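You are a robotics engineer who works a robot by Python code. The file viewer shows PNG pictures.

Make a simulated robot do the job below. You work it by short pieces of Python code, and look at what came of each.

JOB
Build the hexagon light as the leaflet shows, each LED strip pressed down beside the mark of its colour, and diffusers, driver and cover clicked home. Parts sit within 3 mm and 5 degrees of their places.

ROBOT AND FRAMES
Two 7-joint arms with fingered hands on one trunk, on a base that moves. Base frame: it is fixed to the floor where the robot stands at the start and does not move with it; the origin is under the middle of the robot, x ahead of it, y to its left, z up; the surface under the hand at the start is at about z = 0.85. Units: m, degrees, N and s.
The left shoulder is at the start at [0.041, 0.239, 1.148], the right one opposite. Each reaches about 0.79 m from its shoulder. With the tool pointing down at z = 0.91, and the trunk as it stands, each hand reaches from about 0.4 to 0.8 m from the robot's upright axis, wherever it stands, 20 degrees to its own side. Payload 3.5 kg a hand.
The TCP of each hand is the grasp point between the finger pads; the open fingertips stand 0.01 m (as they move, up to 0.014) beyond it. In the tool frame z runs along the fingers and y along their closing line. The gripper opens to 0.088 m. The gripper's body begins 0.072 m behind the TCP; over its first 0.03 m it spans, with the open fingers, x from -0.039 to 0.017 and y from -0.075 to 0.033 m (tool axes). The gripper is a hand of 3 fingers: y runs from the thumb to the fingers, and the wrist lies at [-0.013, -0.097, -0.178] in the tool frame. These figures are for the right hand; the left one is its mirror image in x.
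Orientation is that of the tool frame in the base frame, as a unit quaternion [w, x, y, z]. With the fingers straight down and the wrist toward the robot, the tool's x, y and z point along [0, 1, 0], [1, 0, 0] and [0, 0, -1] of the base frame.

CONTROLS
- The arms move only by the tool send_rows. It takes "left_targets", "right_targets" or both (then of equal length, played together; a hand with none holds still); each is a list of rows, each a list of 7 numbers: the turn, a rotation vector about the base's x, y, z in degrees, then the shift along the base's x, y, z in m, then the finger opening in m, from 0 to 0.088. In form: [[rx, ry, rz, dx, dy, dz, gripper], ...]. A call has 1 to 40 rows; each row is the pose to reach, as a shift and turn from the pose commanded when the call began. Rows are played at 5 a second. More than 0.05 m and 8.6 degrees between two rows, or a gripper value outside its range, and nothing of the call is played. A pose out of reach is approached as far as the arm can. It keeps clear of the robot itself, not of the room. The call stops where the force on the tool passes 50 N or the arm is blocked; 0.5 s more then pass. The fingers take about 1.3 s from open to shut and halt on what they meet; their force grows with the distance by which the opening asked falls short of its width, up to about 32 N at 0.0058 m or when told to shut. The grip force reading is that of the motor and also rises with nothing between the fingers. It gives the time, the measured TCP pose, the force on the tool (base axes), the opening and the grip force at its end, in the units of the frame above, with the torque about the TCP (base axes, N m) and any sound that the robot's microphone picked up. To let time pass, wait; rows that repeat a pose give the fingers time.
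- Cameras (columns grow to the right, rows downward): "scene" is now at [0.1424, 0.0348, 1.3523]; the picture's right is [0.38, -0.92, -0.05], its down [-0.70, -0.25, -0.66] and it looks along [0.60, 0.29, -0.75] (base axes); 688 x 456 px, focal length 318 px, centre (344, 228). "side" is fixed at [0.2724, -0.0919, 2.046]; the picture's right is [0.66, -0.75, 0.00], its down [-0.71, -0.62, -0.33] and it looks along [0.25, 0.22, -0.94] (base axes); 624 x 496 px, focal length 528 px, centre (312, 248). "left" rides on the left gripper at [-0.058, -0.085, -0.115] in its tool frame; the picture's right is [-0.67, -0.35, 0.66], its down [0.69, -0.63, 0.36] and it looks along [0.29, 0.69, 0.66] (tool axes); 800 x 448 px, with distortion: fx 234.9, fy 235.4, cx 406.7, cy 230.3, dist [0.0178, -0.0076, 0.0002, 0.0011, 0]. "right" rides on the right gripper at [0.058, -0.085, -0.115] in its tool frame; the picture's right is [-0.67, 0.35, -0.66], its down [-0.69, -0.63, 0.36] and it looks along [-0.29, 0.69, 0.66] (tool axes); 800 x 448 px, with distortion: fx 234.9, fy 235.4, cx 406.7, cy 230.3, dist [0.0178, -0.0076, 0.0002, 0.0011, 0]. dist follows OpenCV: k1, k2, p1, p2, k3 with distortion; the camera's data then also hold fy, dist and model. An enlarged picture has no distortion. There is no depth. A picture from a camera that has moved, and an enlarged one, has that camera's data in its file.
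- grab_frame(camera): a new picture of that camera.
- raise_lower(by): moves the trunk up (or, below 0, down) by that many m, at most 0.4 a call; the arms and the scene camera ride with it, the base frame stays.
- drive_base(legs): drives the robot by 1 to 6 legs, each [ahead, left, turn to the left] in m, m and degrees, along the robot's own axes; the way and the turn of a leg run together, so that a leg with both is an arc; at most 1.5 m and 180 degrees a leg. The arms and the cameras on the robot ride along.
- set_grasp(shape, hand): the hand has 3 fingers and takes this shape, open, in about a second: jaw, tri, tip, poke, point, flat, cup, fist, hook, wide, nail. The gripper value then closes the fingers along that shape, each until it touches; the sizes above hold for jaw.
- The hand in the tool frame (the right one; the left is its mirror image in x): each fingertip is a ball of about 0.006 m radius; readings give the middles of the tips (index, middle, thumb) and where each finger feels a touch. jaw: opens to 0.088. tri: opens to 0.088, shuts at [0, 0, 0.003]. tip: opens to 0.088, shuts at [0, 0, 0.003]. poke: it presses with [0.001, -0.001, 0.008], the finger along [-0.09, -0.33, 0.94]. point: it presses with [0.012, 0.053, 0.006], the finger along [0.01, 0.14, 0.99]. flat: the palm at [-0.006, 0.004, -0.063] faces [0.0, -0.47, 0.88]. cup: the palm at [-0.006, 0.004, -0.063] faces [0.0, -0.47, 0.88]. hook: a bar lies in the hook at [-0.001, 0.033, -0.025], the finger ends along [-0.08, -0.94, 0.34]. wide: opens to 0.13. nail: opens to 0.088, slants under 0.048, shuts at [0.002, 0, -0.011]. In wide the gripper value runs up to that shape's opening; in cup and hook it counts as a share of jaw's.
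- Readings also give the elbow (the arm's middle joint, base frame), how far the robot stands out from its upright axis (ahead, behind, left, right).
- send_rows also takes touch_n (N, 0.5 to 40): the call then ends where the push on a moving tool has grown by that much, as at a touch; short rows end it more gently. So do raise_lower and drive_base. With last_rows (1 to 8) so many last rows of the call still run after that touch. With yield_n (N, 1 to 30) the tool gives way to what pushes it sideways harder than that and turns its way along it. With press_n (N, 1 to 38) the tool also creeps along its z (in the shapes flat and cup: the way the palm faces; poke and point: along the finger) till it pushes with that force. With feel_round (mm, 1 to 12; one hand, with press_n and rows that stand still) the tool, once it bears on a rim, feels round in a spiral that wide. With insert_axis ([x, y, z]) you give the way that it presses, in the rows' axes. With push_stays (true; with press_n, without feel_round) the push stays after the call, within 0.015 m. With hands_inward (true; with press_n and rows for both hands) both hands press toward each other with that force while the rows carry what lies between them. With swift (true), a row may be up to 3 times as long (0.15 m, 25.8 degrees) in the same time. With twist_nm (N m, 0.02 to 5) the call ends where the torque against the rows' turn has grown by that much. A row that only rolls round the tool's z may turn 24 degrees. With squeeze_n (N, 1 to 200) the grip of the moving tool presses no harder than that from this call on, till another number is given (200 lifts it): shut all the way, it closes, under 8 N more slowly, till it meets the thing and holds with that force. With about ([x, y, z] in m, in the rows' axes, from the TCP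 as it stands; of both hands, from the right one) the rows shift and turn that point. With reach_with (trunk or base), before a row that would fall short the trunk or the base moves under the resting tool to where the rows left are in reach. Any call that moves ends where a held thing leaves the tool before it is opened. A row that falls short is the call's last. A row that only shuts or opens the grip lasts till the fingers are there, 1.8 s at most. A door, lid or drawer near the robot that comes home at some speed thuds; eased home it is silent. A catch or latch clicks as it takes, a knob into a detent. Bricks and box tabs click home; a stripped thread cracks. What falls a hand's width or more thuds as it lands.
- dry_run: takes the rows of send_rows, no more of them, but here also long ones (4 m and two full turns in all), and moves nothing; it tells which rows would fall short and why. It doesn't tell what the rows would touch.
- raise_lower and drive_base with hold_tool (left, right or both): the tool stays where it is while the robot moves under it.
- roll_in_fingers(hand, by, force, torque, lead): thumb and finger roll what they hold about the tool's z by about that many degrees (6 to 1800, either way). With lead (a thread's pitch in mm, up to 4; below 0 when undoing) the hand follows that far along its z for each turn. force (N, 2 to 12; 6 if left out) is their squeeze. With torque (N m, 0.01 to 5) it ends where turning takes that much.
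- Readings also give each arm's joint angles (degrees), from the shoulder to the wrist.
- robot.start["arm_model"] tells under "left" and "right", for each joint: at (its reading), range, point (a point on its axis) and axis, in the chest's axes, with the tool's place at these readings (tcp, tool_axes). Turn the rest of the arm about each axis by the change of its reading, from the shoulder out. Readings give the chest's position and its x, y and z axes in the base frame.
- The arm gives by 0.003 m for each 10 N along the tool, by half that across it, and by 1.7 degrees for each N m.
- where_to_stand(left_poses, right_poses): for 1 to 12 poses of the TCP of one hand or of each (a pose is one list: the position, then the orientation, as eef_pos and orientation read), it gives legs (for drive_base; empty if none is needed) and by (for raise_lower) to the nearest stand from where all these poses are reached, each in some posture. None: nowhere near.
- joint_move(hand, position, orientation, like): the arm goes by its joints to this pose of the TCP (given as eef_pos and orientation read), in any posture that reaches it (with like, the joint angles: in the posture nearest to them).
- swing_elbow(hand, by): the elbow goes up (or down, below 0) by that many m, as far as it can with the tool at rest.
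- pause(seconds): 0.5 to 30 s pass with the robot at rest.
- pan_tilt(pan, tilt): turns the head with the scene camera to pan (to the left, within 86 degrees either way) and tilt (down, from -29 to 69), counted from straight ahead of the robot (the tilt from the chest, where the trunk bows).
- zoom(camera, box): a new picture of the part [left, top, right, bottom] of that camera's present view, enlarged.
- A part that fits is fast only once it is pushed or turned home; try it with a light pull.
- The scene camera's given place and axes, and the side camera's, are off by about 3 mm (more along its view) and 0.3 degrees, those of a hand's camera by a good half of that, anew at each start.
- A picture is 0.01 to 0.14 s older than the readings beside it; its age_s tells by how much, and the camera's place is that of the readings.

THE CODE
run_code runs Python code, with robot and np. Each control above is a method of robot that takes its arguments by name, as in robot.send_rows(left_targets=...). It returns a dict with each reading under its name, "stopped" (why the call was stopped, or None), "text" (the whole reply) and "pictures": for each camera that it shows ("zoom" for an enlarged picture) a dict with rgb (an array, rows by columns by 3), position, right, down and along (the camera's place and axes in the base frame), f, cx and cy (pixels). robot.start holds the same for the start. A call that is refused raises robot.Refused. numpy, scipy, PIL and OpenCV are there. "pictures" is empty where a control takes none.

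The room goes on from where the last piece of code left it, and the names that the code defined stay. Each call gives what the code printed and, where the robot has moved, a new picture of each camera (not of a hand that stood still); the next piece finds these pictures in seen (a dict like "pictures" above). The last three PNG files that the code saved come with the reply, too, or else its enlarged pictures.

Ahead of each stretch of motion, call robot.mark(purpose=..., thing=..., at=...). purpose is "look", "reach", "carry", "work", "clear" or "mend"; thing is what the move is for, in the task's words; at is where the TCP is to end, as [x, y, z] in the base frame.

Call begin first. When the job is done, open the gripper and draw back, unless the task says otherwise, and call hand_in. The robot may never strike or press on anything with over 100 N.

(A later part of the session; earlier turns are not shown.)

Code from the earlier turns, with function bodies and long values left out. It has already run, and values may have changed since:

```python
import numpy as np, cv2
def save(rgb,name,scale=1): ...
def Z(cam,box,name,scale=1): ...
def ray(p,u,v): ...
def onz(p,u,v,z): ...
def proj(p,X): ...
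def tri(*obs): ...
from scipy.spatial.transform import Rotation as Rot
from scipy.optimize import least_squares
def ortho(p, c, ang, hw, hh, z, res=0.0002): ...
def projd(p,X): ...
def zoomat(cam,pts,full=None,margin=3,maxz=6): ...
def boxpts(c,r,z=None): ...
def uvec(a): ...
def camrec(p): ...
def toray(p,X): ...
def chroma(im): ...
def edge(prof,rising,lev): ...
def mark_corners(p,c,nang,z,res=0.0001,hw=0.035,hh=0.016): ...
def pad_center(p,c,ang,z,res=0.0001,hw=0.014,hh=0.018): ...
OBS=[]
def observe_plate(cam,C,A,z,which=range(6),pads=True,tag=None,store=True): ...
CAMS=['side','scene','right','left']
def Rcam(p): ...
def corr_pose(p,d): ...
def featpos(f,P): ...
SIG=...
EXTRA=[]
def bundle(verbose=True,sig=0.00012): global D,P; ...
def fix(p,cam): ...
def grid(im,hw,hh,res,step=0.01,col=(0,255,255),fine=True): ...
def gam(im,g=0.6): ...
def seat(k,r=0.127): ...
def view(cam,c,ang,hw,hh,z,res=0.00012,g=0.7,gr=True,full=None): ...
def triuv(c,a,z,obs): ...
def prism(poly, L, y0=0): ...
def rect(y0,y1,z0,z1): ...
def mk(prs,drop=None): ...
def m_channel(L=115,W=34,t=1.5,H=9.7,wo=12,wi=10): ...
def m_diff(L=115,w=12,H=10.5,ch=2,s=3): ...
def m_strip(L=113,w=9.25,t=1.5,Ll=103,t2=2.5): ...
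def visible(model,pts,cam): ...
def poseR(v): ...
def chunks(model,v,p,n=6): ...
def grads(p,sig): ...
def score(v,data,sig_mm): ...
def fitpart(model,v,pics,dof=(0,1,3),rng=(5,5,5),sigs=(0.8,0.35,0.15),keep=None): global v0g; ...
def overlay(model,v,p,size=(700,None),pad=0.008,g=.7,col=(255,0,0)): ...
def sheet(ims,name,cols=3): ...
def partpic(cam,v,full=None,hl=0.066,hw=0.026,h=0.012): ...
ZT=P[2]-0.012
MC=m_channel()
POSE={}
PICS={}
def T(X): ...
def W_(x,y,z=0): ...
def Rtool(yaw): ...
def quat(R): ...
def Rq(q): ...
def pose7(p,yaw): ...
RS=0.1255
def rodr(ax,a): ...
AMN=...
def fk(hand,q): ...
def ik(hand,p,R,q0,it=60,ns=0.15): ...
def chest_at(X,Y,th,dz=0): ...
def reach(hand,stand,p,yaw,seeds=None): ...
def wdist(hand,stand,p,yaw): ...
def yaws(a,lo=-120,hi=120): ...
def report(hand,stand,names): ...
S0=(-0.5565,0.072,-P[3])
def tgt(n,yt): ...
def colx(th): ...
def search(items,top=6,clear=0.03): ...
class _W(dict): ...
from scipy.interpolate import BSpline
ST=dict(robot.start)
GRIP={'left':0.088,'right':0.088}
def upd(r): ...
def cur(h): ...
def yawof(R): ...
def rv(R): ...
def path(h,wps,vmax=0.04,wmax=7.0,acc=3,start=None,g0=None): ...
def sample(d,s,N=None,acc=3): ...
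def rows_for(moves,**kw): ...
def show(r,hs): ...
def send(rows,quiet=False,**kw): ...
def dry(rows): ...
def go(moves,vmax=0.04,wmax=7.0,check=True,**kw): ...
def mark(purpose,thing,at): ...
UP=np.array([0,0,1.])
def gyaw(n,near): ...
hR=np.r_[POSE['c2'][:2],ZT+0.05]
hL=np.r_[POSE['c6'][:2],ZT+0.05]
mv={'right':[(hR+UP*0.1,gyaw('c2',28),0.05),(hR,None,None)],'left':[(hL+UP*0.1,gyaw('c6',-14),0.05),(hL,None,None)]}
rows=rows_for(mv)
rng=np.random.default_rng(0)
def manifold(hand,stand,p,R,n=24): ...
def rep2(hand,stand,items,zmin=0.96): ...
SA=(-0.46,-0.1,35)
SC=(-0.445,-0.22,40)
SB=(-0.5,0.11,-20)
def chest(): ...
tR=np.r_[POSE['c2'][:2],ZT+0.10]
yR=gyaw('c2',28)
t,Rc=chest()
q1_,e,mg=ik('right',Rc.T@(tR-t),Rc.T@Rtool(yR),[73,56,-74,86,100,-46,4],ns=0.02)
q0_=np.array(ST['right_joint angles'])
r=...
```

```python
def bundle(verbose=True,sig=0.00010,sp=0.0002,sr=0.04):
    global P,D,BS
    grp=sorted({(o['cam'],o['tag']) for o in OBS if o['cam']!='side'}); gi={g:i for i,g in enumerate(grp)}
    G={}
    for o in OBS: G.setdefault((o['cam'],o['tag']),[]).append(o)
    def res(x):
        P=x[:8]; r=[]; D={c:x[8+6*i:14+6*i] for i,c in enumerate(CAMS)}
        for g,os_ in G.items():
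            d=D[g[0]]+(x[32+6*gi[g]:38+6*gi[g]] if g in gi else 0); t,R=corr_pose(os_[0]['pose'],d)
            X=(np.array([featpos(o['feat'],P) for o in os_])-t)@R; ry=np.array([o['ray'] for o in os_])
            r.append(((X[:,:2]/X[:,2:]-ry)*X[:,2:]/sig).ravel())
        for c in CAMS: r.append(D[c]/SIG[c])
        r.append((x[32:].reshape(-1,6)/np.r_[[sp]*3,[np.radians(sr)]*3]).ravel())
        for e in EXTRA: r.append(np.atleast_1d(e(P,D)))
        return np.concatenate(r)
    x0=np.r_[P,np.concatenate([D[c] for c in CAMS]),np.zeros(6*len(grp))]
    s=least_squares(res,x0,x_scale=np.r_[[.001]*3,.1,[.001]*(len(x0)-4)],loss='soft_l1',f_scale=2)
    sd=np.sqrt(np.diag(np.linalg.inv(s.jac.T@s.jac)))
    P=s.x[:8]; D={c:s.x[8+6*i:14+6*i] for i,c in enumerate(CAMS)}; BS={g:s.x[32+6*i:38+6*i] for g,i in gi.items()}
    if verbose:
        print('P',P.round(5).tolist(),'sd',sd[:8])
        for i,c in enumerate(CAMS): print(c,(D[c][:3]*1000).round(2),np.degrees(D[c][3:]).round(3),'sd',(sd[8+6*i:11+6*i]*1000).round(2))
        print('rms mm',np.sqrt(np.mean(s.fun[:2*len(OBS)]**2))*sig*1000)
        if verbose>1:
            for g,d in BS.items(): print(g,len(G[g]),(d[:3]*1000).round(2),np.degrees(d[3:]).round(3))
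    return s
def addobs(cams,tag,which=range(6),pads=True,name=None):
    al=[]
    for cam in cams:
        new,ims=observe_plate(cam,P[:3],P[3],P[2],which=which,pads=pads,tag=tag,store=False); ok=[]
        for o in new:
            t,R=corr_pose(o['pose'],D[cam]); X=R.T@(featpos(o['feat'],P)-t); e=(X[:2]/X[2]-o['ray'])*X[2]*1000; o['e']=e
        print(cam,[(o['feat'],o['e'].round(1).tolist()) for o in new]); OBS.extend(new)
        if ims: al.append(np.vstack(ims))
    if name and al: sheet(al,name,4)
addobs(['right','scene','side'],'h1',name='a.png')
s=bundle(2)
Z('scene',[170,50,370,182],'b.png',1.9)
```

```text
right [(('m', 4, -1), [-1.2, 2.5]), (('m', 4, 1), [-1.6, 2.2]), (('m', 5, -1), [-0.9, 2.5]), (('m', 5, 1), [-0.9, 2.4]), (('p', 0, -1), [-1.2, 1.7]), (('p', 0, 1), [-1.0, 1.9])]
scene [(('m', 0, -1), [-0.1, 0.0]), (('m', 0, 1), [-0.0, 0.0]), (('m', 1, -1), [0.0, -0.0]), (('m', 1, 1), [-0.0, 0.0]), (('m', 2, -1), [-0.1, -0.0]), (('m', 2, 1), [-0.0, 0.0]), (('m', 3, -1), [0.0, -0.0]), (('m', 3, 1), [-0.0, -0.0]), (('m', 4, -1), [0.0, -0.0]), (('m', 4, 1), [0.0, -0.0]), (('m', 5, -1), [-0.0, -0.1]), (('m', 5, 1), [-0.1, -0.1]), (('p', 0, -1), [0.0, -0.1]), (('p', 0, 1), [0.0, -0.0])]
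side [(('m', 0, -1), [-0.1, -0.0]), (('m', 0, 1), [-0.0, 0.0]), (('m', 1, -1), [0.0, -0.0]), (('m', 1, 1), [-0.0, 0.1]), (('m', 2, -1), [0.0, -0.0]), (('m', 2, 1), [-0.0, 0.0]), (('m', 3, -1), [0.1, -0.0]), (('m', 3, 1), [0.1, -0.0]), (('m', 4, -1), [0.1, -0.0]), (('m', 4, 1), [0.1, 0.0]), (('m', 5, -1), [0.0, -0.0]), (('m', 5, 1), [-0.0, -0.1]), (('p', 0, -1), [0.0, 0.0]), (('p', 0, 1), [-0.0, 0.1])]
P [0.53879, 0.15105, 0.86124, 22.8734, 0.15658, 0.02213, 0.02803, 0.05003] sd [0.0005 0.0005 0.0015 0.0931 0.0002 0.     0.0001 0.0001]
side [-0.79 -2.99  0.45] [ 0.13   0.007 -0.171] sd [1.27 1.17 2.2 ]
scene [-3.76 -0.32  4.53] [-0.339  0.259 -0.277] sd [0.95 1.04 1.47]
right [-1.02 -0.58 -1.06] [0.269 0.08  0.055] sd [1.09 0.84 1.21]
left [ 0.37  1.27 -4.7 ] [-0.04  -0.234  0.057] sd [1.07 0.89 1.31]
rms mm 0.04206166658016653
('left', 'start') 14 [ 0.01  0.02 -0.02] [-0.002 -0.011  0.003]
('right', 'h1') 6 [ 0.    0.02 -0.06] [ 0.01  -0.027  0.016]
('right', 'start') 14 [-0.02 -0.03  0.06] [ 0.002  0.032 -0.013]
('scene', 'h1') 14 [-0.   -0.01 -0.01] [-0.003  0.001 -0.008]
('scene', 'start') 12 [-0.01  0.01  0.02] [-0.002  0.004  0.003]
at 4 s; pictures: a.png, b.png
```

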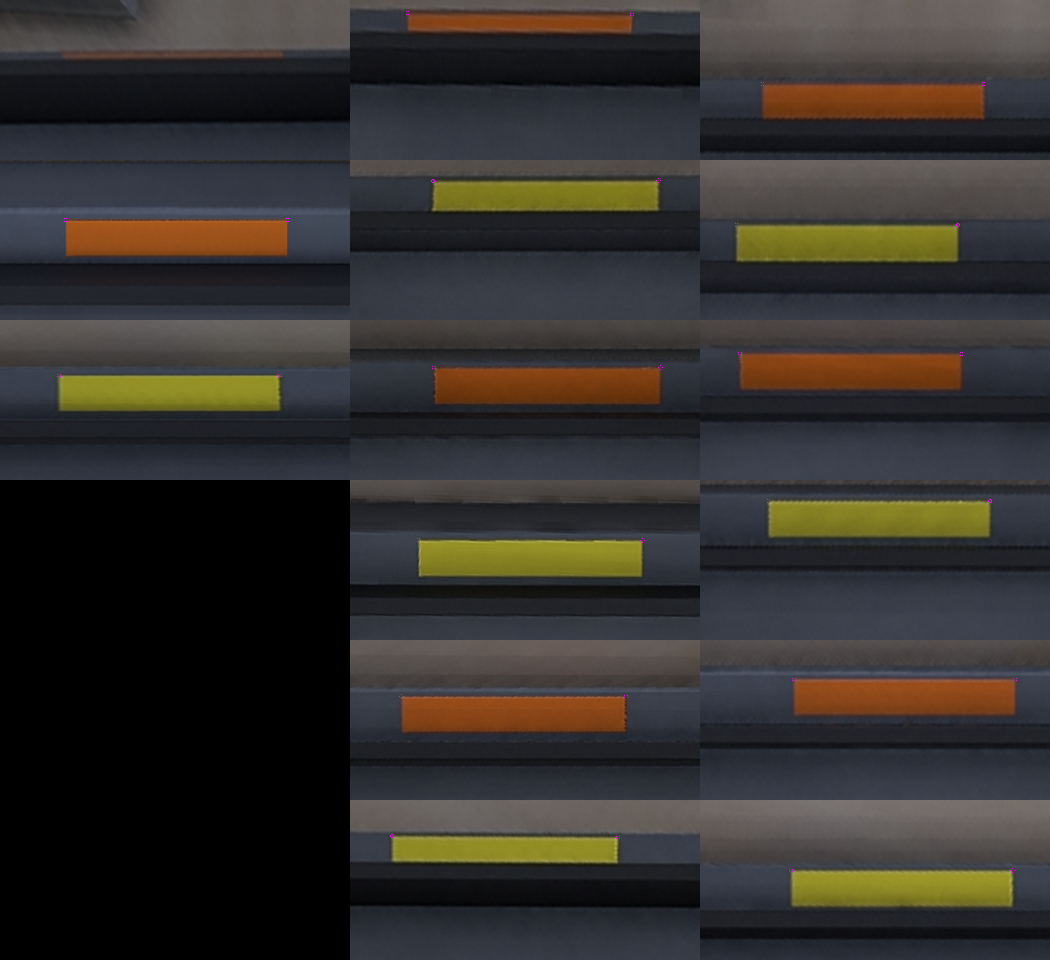

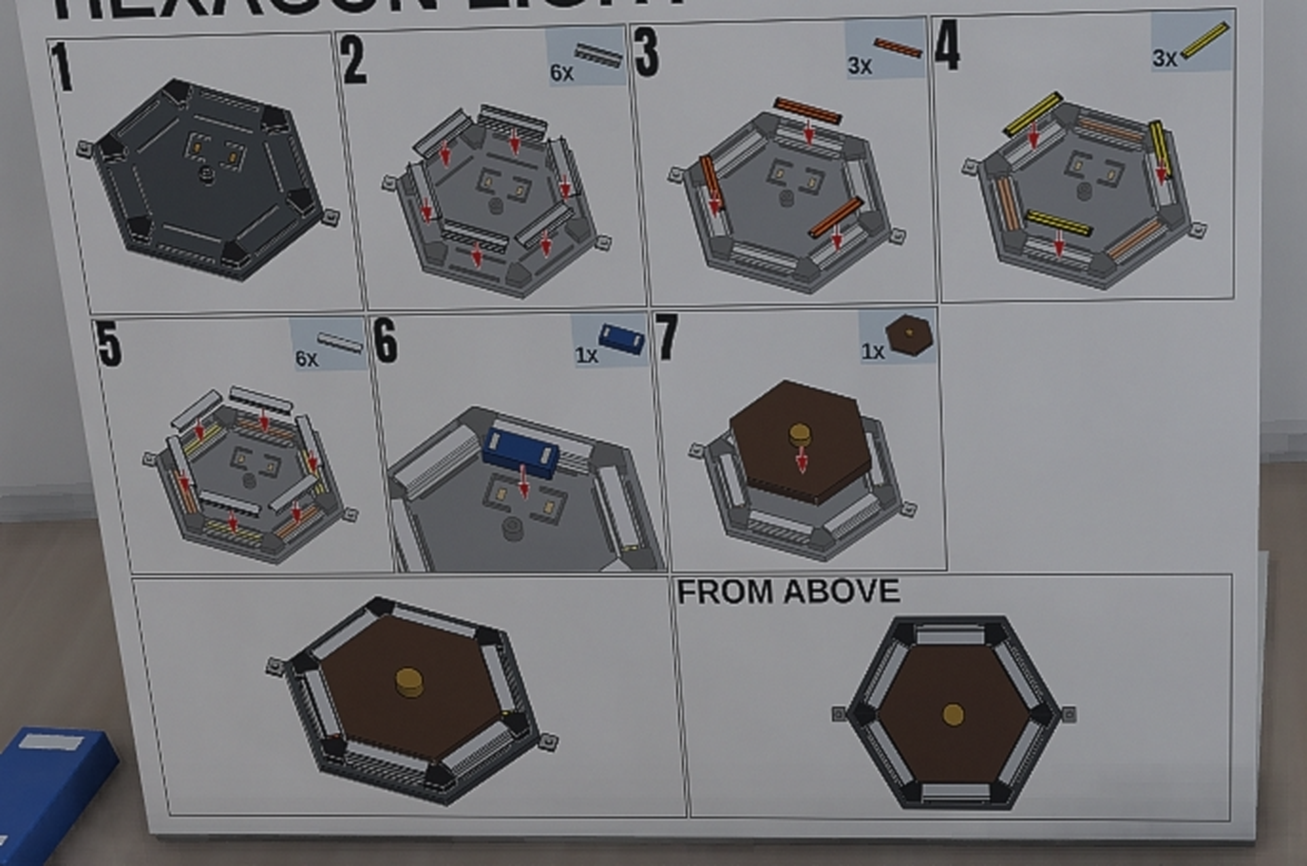

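```python
def refix(p):
    q=fix({**{k:v for k,v in p.items() if not isinstance(k,tuple)},**p['raw']},p['cam']); 
    for k,v in p.items():
        if isinstance(k,tuple): q[k]=v
    return q
def refit(n,model,extra=(),dof=(0,1,3),z=None,rng=(4,4,1.6)):
    v=POSE[n].copy(); v[2]=ZT if z is None else z
    PICS[n]=[refix(p) for p in PICS[n]]+[partpic(c,v) for c in extra]
    v,sc=fitpart(model,v,PICS[n],dof=dof,rng=rng); POSE[n]=v; print(n,v.round(5).tolist(),round(sc,3)); return v
ZT=P[2]-0.0122
v=refit('c2',MC,['right'],dof=(0,1,2,3))
sheet([overlay(MC,v,p,(600,)) for p in PICS['c2']],'a.png')
y=gyaw('c2',28); g=np.r_[v[:2],ZT]
mark('reach','channel',g+UP*0.012)
r=go({'right':[(g+UP*0.06,y,0.046),(g+UP*0.022,None,None)]}); print(ST['right_fingertips'])
```

```text
c2 [0.57701, -0.15221, 0.84907, -39.23026, 0.0, 0.0] 0.35
right: t=6.7 p=[ 0.5763 -0.1523  0.871 ] yaw=50.99 tilt=[-0.11  0.04] F=[0.9, 0.3, -0.4] T=[0.0, -0.04, -0.03] w=0.0452 f=0.1 q=[72.8, 57.1, -71.1, 88.8, 99.0, -49.2, 7.0] elb=[0.3109, -0.4239, 1.1097]
  stopped: None {"right joints allow a turn about the tool's z of": [150.0, -80.0]}
[[0.0046, 0.0287, 0.0037], [-0.0091, 0.0288, 0.0047], [0.0003, -0.0291, 0.002]]
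at 7 s; pictures: scene, right, side, a.png
```

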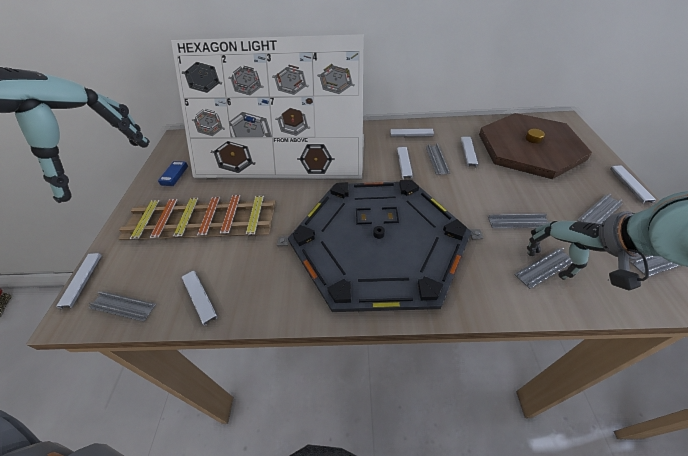

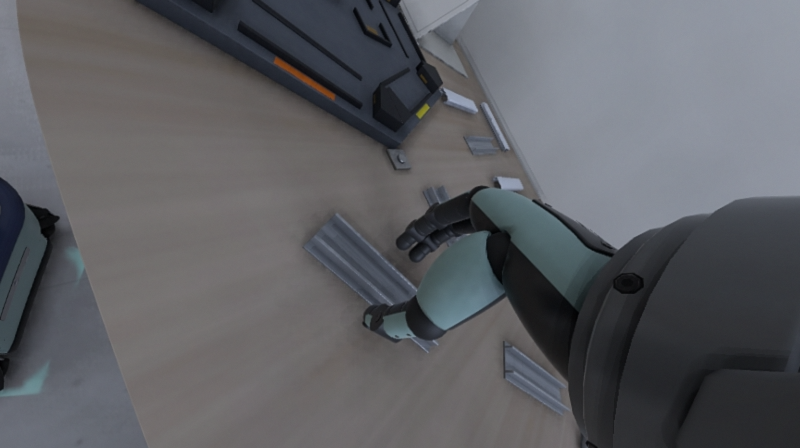

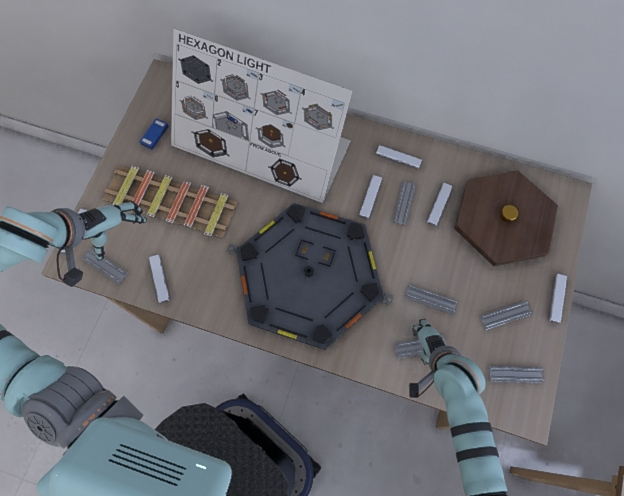

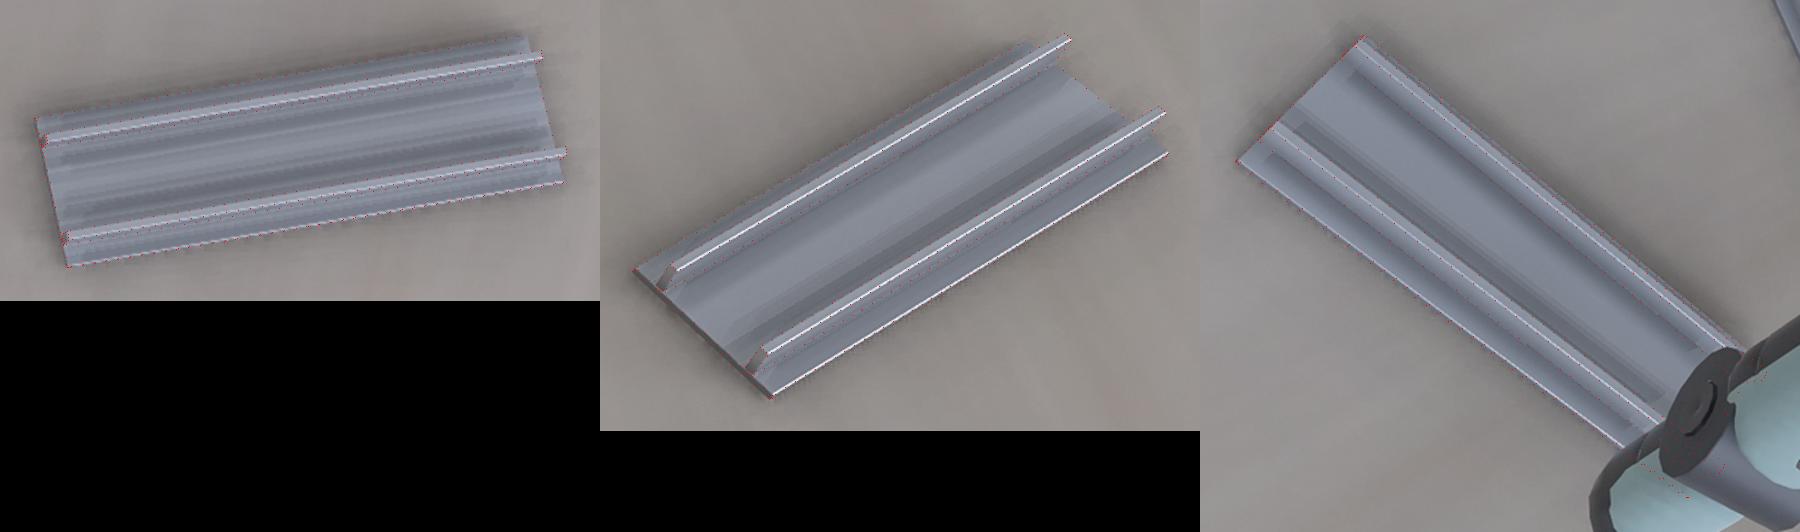

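```python
def tips(h): 
    p,R=cur(h); return np.array(ST[h+'_fingertips'])[:,:3]@R.T+p
def tipview(h,cam,r=0.03,size=640,rad=(.006,.006,.006),g=.55,c=None,extra=None):
    tp=tips(h); c=tp.mean(0) if c is None else c
    p=fix(zoomat(cam,np.vstack([boxpts(c,r),c+UP*.015,c-UP*.01])),cam); im=gam(p['rgb'],g); k=size/im.shape[1]*1.0; im=cv2.resize(im,None,fx=k,fy=k,interpolation=cv2.INTER_CUBIC)
    for X,rr in zip(tp,rad):
        d=X-p['position']; d/=np.linalg.norm(d); a=np.cross(d,UP); a/=np.linalg.norm(a); b=np.cross(d,a); th=np.linspace(0,2*np.pi,40)
        for x,y in proj(p,X+rr*(np.cos(th)[:,None]*a+np.sin(th)[:,None]*b))*k-.5:
            if 0<=x<im.shape[1]-1 and 0<=y<im.shape[0]-1: im[int(round(y)),int(round(x))]=(255,60,60)
    if extra is not None:
        for x,y in proj(p,extra)*k-.5:
            if 0<=x<im.shape[1]-1 and 0<=y<im.shape[0]-1: im[int(round(y)),int(round(x))]=(0,255,0)
    return im
addobs(['right'],'h2',which=[4,5],pads=False); s=bundle()
sheet([tipview('right','scene',size=900),tipview('right','right',size=900),tipview('right','side',size=900)],'a.png',2)
```

```text
right [(('m', 4, -1), [-0.7, 0.3]), (('m', 4, 1), [-0.5, 0.3]), (('m', 5, -1), [-1.4, 0.4]), (('m', 5, 1), [-1.2, 0.2])]
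P [0.5393, 0.15101, 0.86163, 22.85833, 0.15625, 0.02208, 0.02797, 0.04992] sd [0.0005 0.0004 0.0014 0.0924 0.0002 0.     0.     0.0001]
side [-0.56 -3.32  2.87] [ 0.131  0.014 -0.157] sd [1.26 1.16 1.95]
scene [-3.5  -0.89  5.91] [-0.338  0.269 -0.266] sd [0.94 1.01 1.37]
right [-0.96 -1.22  0.04] [0.257 0.042 0.059] sd [1.06 0.81 1.16]
left [ 0.48  0.43 -3.61] [-0.03  -0.229  0.066] sd [1.07 0.81 1.25]
rms mm 0.04396654300468679
at 7 s; pictures: a.png
```

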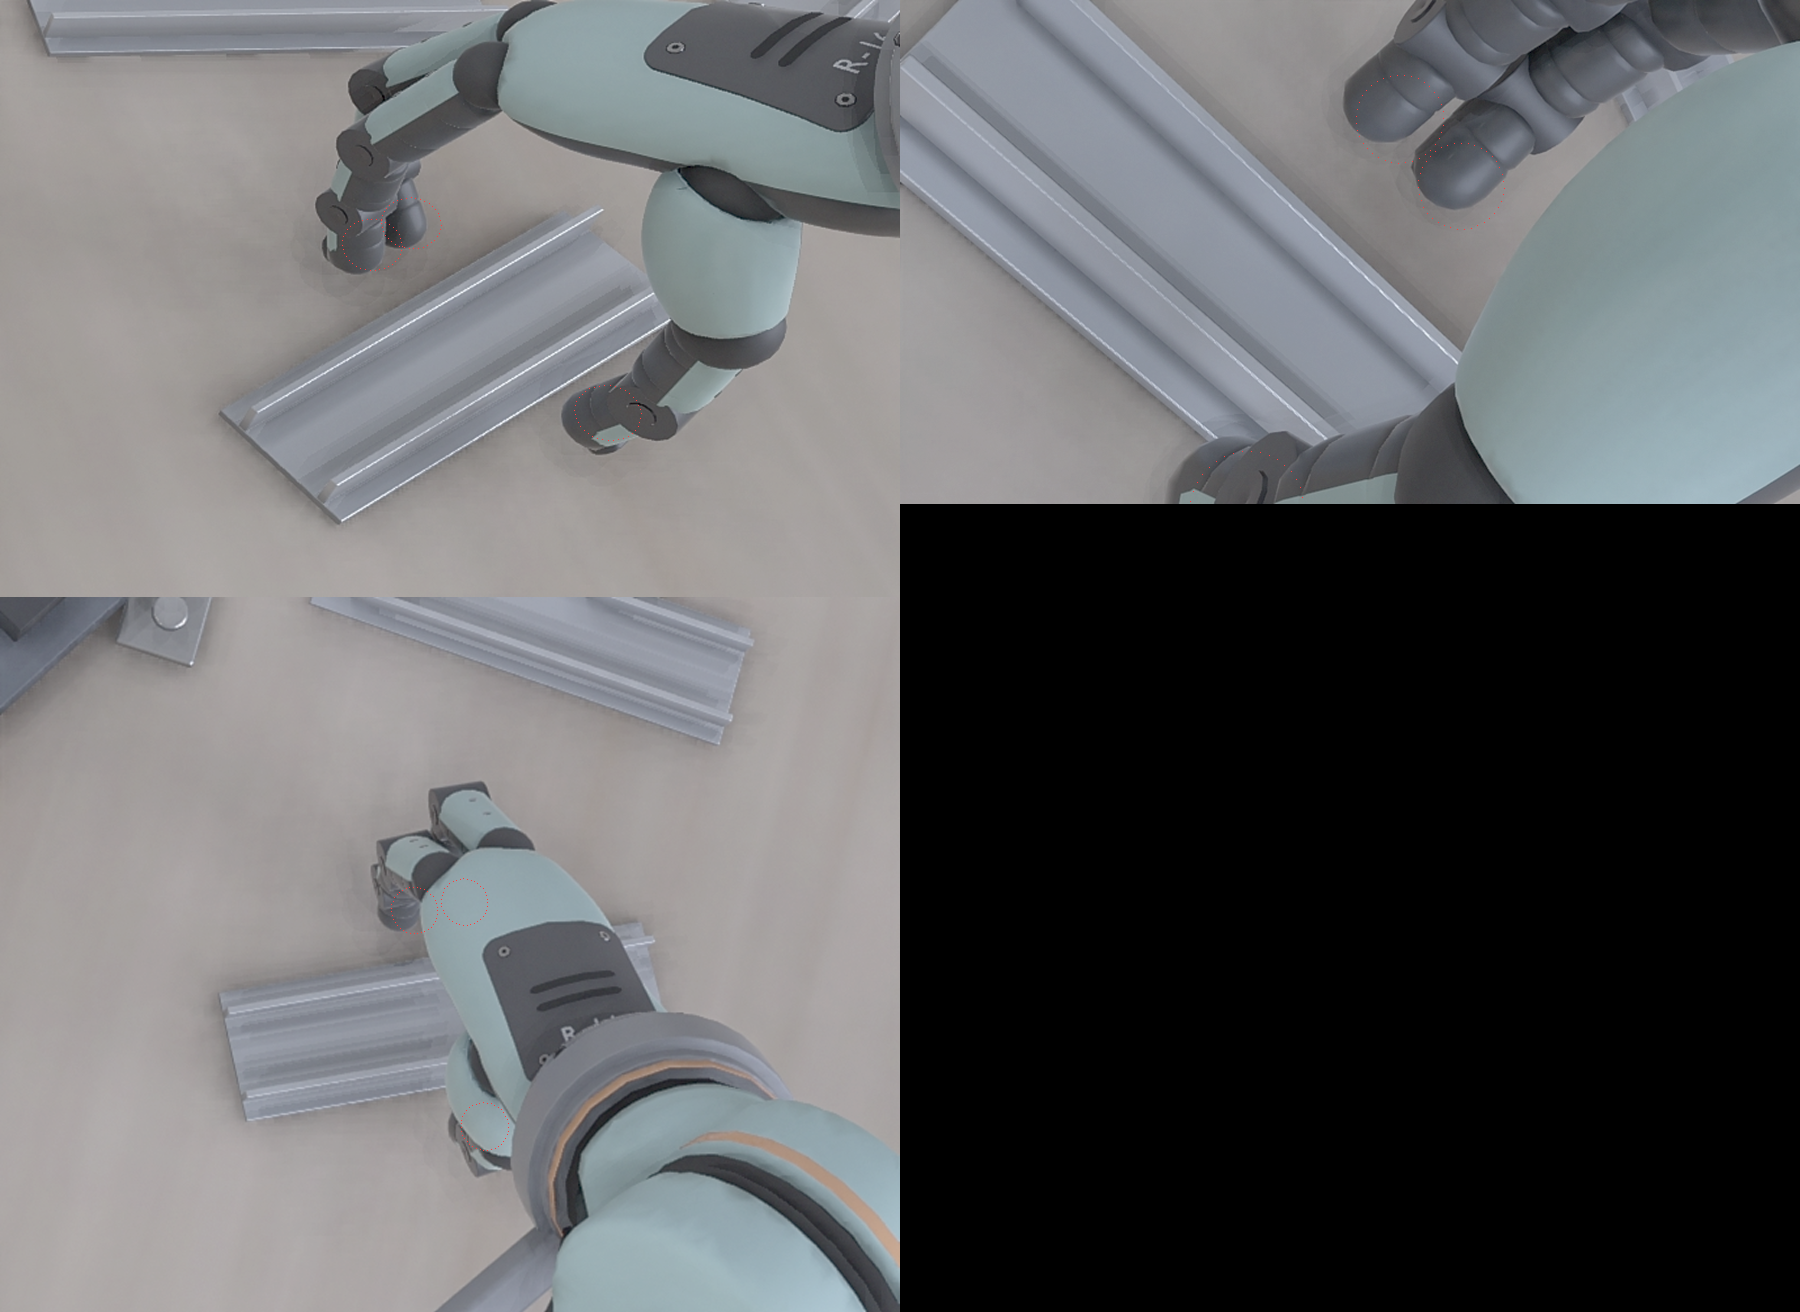

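```python
tp=tips('right'); TPICS={}
ims=[]
for cam,idx in [('right',0),('right',1),('right',2),('scene',0),('scene',1),('scene',2)]:
    raw=zoomat(cam,boxpts(tp[idx],0.008)); p=fix(raw,cam); p['raw']=camrec(raw); TPICS[cam,idx]=p
    c=proj(p,tp[idx])[0]; pxmm=p['f']/((tp[idx]-p['position'])@p['along'])/1000; k=25/pxmm
    M=np.array([[k,0,300-k*c[0]+(k*.5-.5)],[0,k,300-k*c[1]+(k*.5-.5)]]); im=gam(cv2.warpAffine(p['rgb'],M,(600,600),flags=cv2.INTER_CUBIC),.5)
    p['M']=M; ims.append(grid(im,.012,.012,.00004,step=.002))
sheet(ims,'a.png',3)
```

```text
at 7 s; pictures: a.png
```

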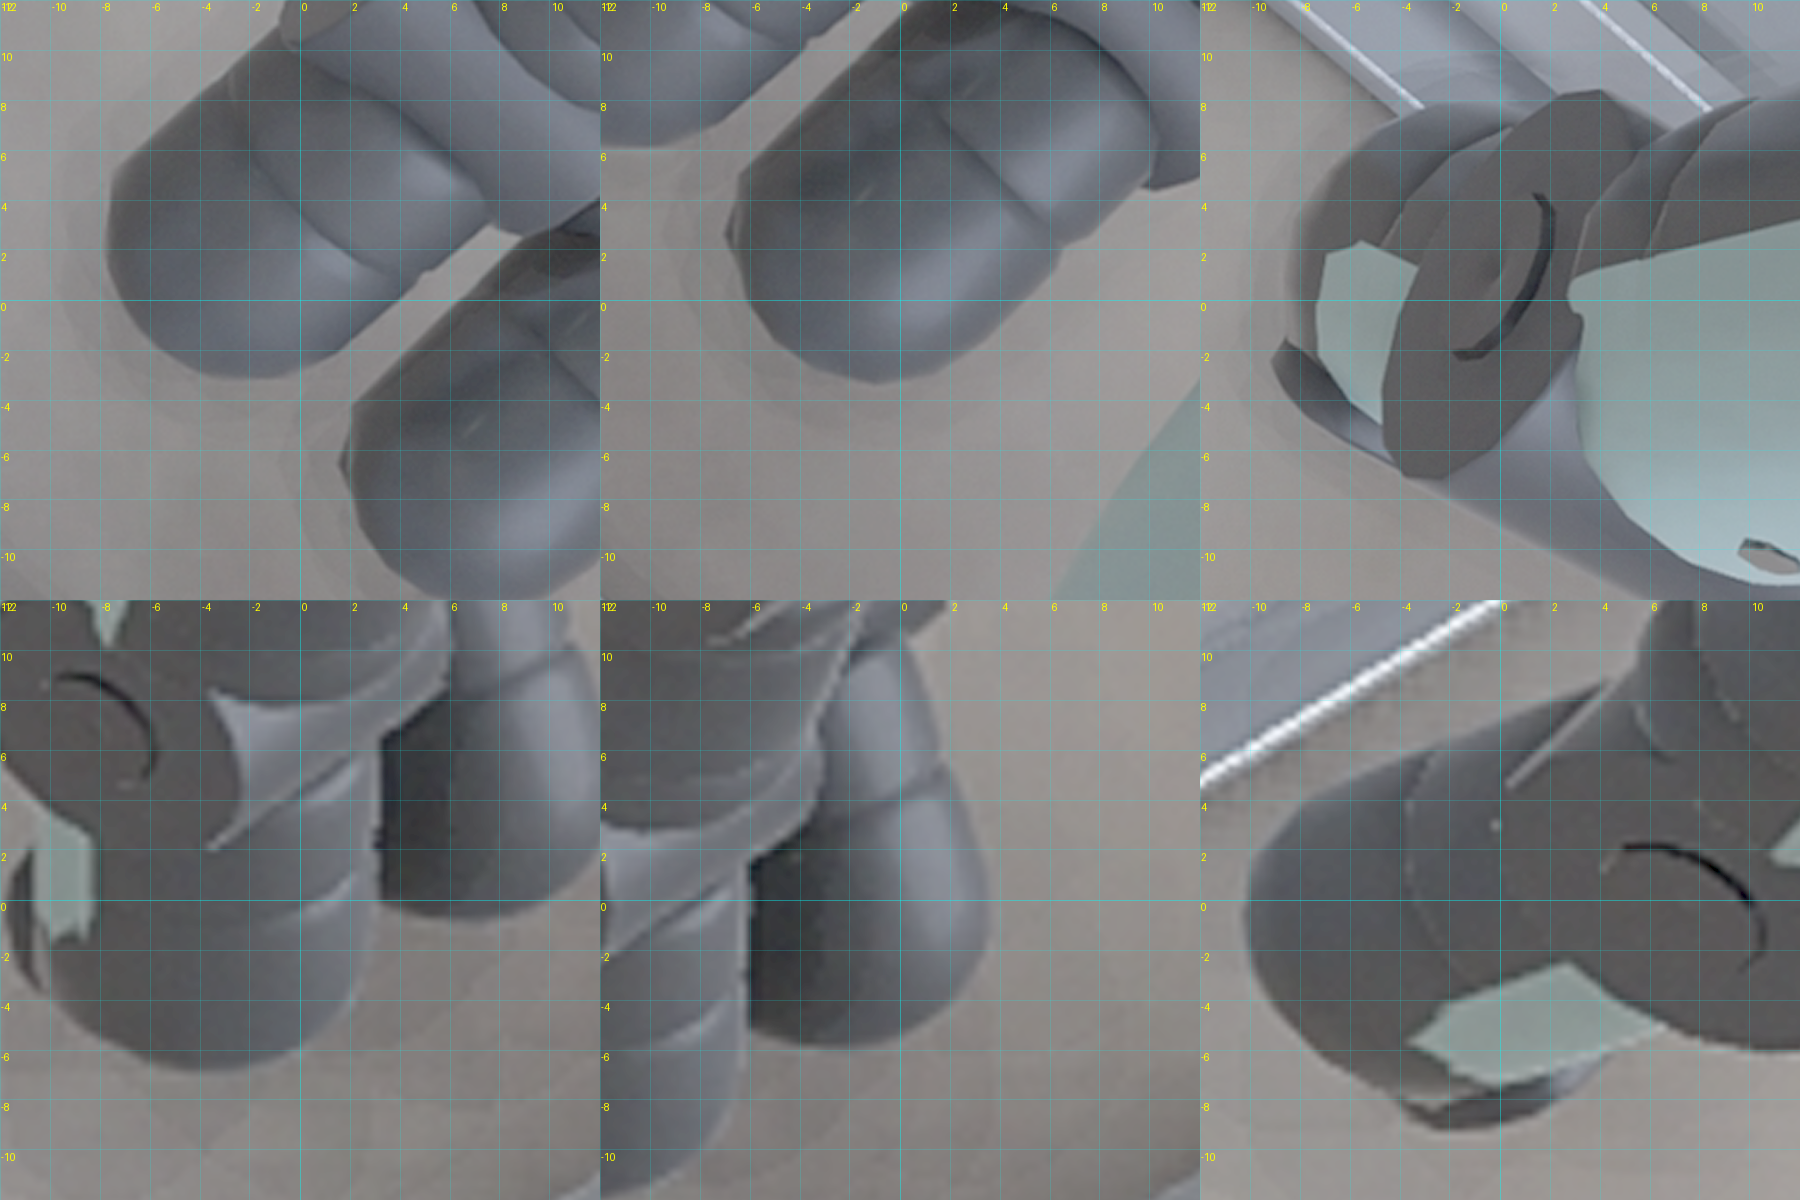

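```python
def line(h,d,n,g=None,w=(0,0,0)):
    g=GRIP[h] if g is None else g
    return np.array([np.r_[np.array(w)*(i+1)/n,np.array(d)*(i+1)/n,g] for i in range(n)])
ZT=P[2]-0.0122
v=refit('c2',MC,['right'],dof=(0,1,2,3))
p,R=cur('right'); d=np.r_[v[:2],0]-p; d[2]=0; print(d)
rows=np.vstack([line('right',d+[0,0,-.007],2),d[None,:].repeat(4,0)@np.eye(3,7,3)+[[0,0,0,0,0,-.007-.002*(i+1),GRIP['right']] for i in range(4)]])
r=send({'right':rows},touch_n=2.0); print(ST['right_fingertips'],tips('right')); print(r['text'][:300])
```

```text
c2 [0.5775, -0.15167, 0.84931, -39.2413, 0.0, 0.0] 0.319
[0.0012 0.0006 0.    ]
right: t=8.5 p=[ 0.5756 -0.1515  0.8613] yaw=50.99 tilt=[0. 0.] F=[0.6, 0.0, 1.3] T=[0.06, -0.04, -0.01] w=0.0452 f=0.1 q=[71.8, 56.1, -71.1, 87.6, 98.3, -48.3, 5.9] elb=[0.3126, -0.4163, 1.1017]
  stopped: stopped in row 6 (right hand): the force on the tool changed by as much as was asked; the commanded pose now lies on the row's line, as far along as the tool got {'right_touch': [None, [-0.0058, 0.0289, 0.0096], None], "right joints allow a turn about the tool's z of": [120.0, -80.0], 'stopped in row 6 (right hand)': "the force on the tool changed by as much as was asked; the commanded pose now lies on the row's line, as far along as the tool got"}
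[[0.0046, 0.0287, 0.0037], [-0.0086, 0.0289, 0.0028], [0.0003, -0.0291, 0.002]] [[ 0.5901 -0.1263  0.8576]
 [ 0.6005 -0.1345  0.8585]
 [ 0.5571 -0.1739  0.8593]]
time_s: 8.5
left_eef_pos: [0.3024, 0.3931, 1.147]
left_orientation: [0.0, 0.708, 0.706, -0.001]
left_wrist_force: [0.0, -0.1, 0.2]
left_torque: [0.0, -0.03, 0.04]
left_width: 0.0879
left_finger_force: 0.0
left_shape: jaw
left_fingertips: [[-0.005, 0.0494, 0.0022], [0.0088, 0.0496, 0.0031], [0.0003,
at 8 s; pictures: scene, right, side, 246_zoom.png
```

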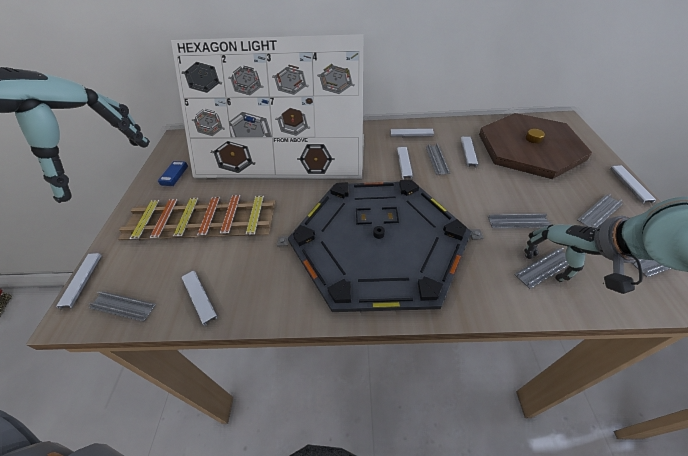

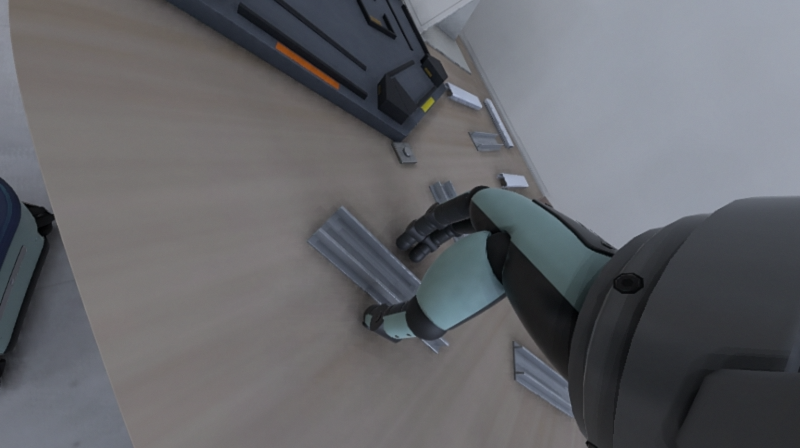

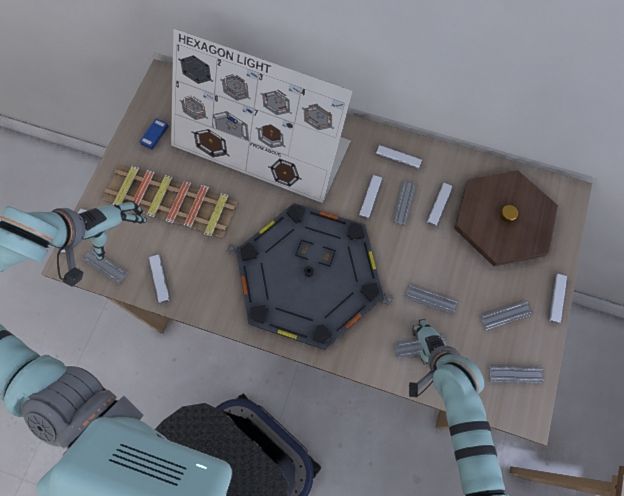

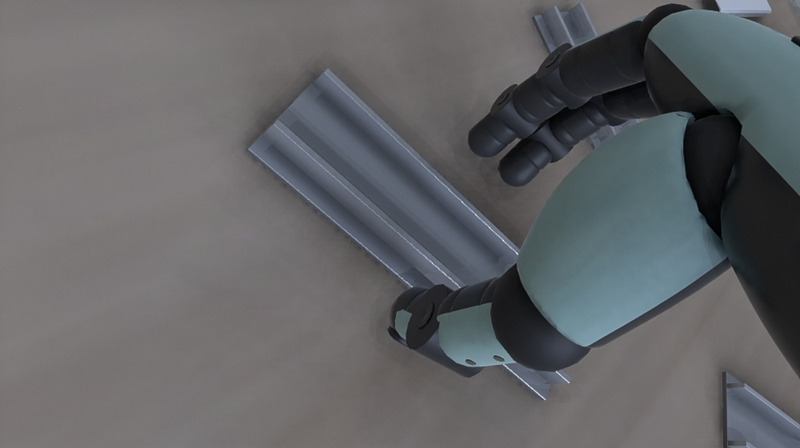

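```python
EXTRA[:]=[lambda P,D:(P[2]-0.0122-0.8514)/0.0004]
s=bundle(); ZT=P[2]-0.0122
v=refit('c2',MC,dof=(0,1,2,3))
p,R=cur('right'); d=np.r_[v[:2],ZT+0.0128]-p; print(d)
rows=np.array([np.r_[0,0,0,d,0.040],np.r_[0,0,0,d,0.032],np.r_[0,0,0,d,0.014]])
r=send({'right':rows},squeeze_n=10); print(ST['right_fingertips'])
sheet([tipview('right','scene',size=900),tipview('right','right',size=900,r=.04)],'a.png',2)
```

```text
P [0.53926, 0.15099, 0.86345, 22.86037, 0.1562, 0.02207, 0.02796, 0.04991] sd [0.0005 0.0004 0.0004 0.0925 0.0002 0.     0.     0.0001]
side [-0.56 -3.82  1.48] [ 0.133  0.013 -0.159] sd [1.26 1.1  1.65]
scene [-3.56 -2.05  4.7 ] [-0.337  0.267 -0.267] sd [0.94 0.51 1.02]
right [ 0.16 -1.91 -1.09] [0.26  0.043 0.059] sd [0.63 0.64 0.79]
left [-0.57 -0.25 -4.73] [-0.029 -0.231  0.064] sd [0.73 0.63 0.92]
rms mm 0.04394705018583672
c2 [0.57748, -0.15162, 0.85108, -39.23843, 0.0, 0.0] 0.318
[ 0.0019 -0.0001  0.0028]
right: t=10.5 p=[ 0.5798 -0.152   0.8652] yaw=50.99 tilt=[-0.11  0.04] F=[-0.8, 0.3, 1.0] T=[-0.01, 0.03, -0.01] w=0.0188 f=9.4 q=[72.2, 56.2, -71.0, 87.3, 98.9, -48.8, 5.8] elb=[0.3081, -0.419, 1.1032]
  stopped: None {'left_mean force': [0.03, -0.15, 0.05], 'right_mean force': [0.04, -0.17, 0.11], 'right_touch': [[0.0051, 0.0108, 0.0031], [-0.0091, 0.0114, 0.0031], [0.0, -0.013, 0.0042]], "right joints allow a turn about the tool's z of": [120.0, -80.0]}
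[[0.0047, 0.0148, 0.0043], [-0.0095, 0.0158, 0.0032], [-0.0001, -0.0169, 0.002]]
at 10 s; pictures: scene, right, side, a.png
```

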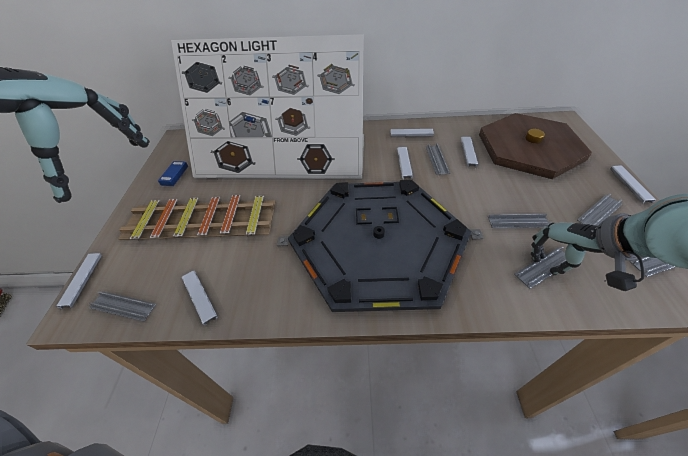

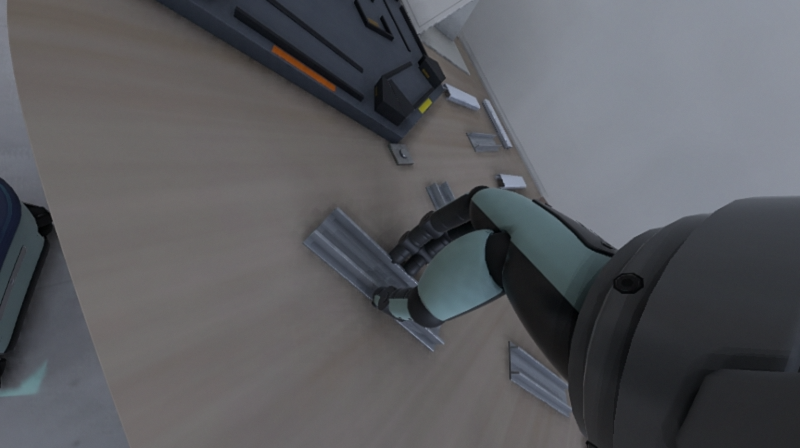

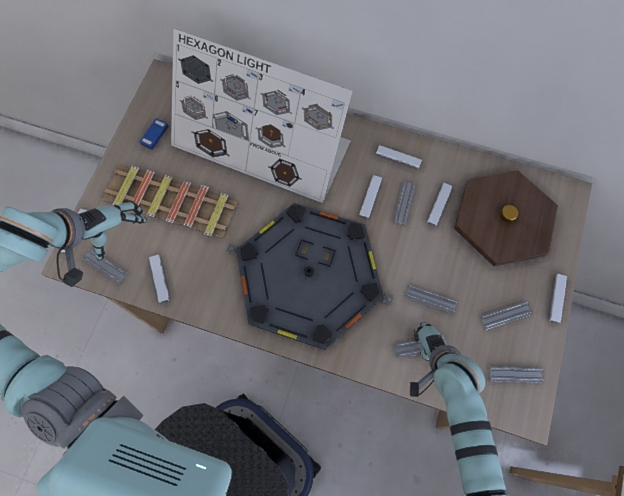

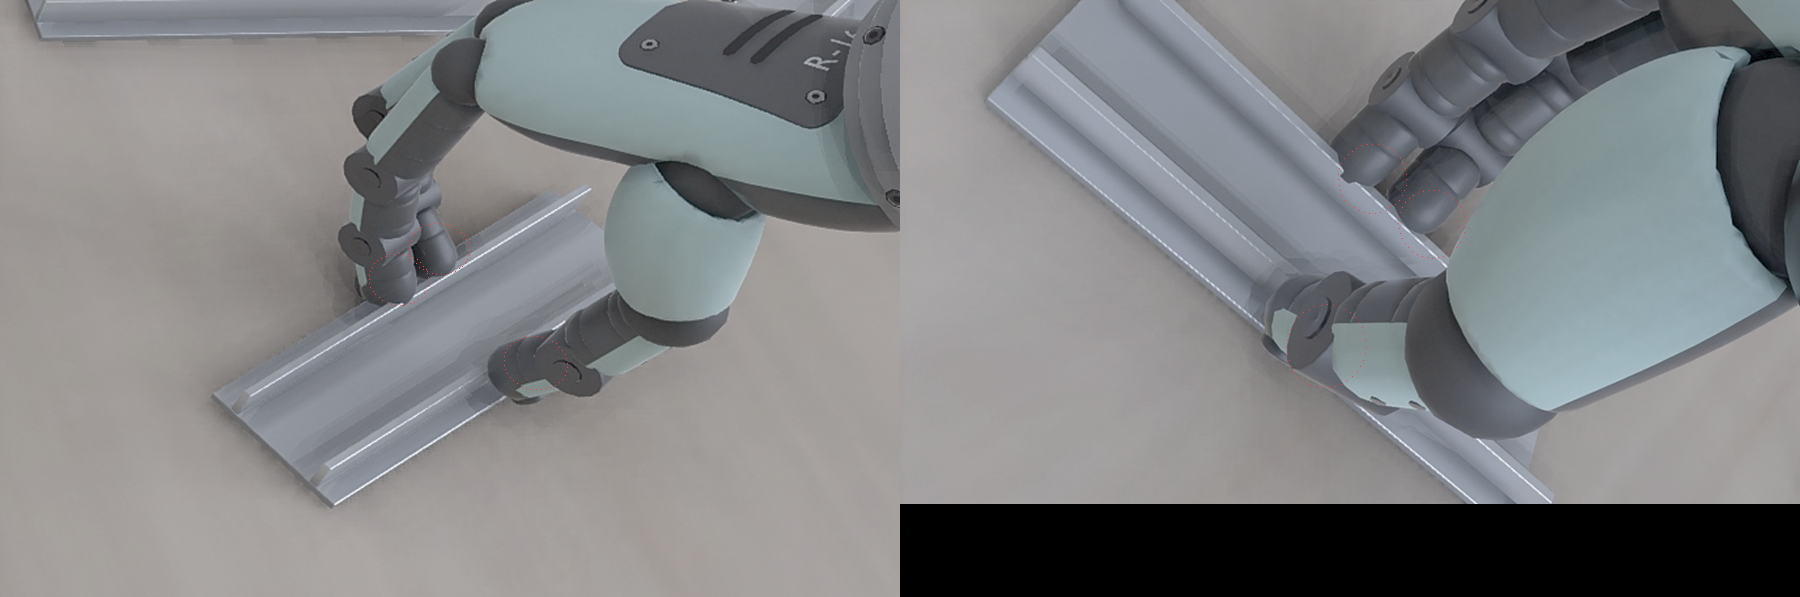

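```python
def v_from(p,R): return np.r_[p,Rot.from_matrix(R).as_euler('ZYX',degrees=True)]
def inhand(h,v):
    p,R=cur(h); return R.T@(v[:3]-p),R.T@poseR(v)
def world(h,ih):
    p,R=cur(h); return v_from(p+R@ih[0],R@ih[1])
def handkeep(h):
    # drops edge pieces hidden by the hand: capsules in the tool frame
    p0,R0=cur(h); s=1 if h=='right' else -1; tp=np.array(ST[h+'_fingertips'])
    caps=[(tp[2],tp[2]+[0.003*s,-0.012,-0.03],0.011),(tp[2]+[0.003*s,-0.012,-0.03],[0.005*s,-0.03,-0.08],0.018),(tp[0],tp[0]+[0.002*s,0.016,-0.03],0.010),(tp[1],tp[1]+[-0.002*s,0.016,-0.03],0.010),
          (tp[0]+[0.002*s,0.016,-0.03],[0.008*s,0.02,-0.07],0.011),(tp[1]+[-0.002*s,0.016,-0.03],[-0.014*s,0.02,-0.07],0.011),([-0.003*s,0.01,-0.07],[-0.01*s,-0.04,-0.11],0.024),([-0.012*s,-0.065,-0.135],[-0.012*s,-0.097,-0.178],0.045)]
    C=[(np.array(a)+(np.array(b)-a)*t,r) for a,b,r in caps for t in np.linspace(0,1,7)]; cs_=np.array([c for c,r in C])@R0.T+p0; rs=np.array([r for c,r in C])
    def keep(p,X,loc):
        for x in (X[0],X[-1]):
            d=p['position']-x; L=np.linalg.norm(d); d/=L; t=np.clip((cs_-x)@d,0,L-0.03)
            if (np.linalg.norm(cs_-x-t[:,None]*d,axis=1)<rs).any(): return False
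        return True
    return keep
def pr_ih(ih):
    e=Rot.from_matrix(ih[1]@np.diag([np.sign(ih[1][0,0]),-np.sign(ih[1][0,0]),-1])).as_rotvec()
    return f"in hand: {(ih[0]*1000).round(2)} mm, turn {np.degrees(e).round(2)}"
def measure(h,model,v,cams,dof=(0,1,2,3,4,5),rng=(3,3,2.4),name='a.png',keep=None,size=600,**kw):
    pics=[partpic(c,v,**kw) for c in cams]; kp=keep or handkeep(h)
    v,sc=fitpart(model,v,pics,dof=dof,rng=rng,keep=kp,sigs=(.8,.4,.2,.13))
    if name: sheet([overlay(model,v,p,(size,)) for p in pics],name,3)
    return v,sc,pics
v,sc,pics=measure('right',MC,POSE['c2'],['right','scene'],name=None); IH=inhand('right',v); print(v,sc,pr_ih(IH))
def seatpose(k,dz=0,r=None):
    return np.array([P[0],P[1],P[2]-0.0002+dz])+uvec(P[3]+60*k)*(RS if r is None else r), P[3]+60*k
def tool_for(h,ih,pos,nang,near=None,level=True):
    # tool pose that puts the held part at pos with its long axis across nang
    p,R=cur(h); near=yawof(R) if near is None else near; best=None
    for a in (nang-90,nang+90):
        Rp=poseR([0,0,0,a,0,0]); Rt=Rp@ih[1].T; e=abs((yawof(Rt)-near+180)%360-180)
        if best is None or e<best[0]: best=(e,Rt)
    Rt=best[1]; return pos-Rt@ih[0],Rt
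RS=0.1255*0.1562/0.157
pos,na=seatpose(4,0.019); pt,Rt=tool_for('right',IH,pos,na,near=P[3]+60); p,R=cur('right')
mark('carry','channel',pt-UP*0.019)
r=go({'right':[(p+UP*0.065,None,None),(pt+UP*0.035,Rt,None),(pt,None,None)]})
```

```text
[  0.5772  -0.1504   0.8512 -38.4544  -0.1773   0.5608] 0.29633731652848727 in hand: [ 3.07 -0.35 13.99] mm, turn [-0.67 -0.14 -0.55]
right: t=12.7 p=[0.5272 0.0288 0.893 ] yaw=82.32 tilt=[-0.68  0.16] F=[0.8, 0.9, -0.4] T=[0.01, 0.03, -0.02] w=0.0164 f=10.0 q=[80.5, 33.8, -69.0, 79.9, 111.1, -62.8, -9.5] elb=[0.3628, -0.3037, 1.0947]
  stopped: None {'right_touch': [[0.005, 0.0076, 0.0039], [-0.0101, 0.0097, 0.0028], [-0.0057, -0.0155, 0.0096]], "right joints allow a turn about the tool's z of": [150.0, -60.0]}
at 13 s; pictures: scene, right, side, 256_zoom.png, 258_zoom.png
```

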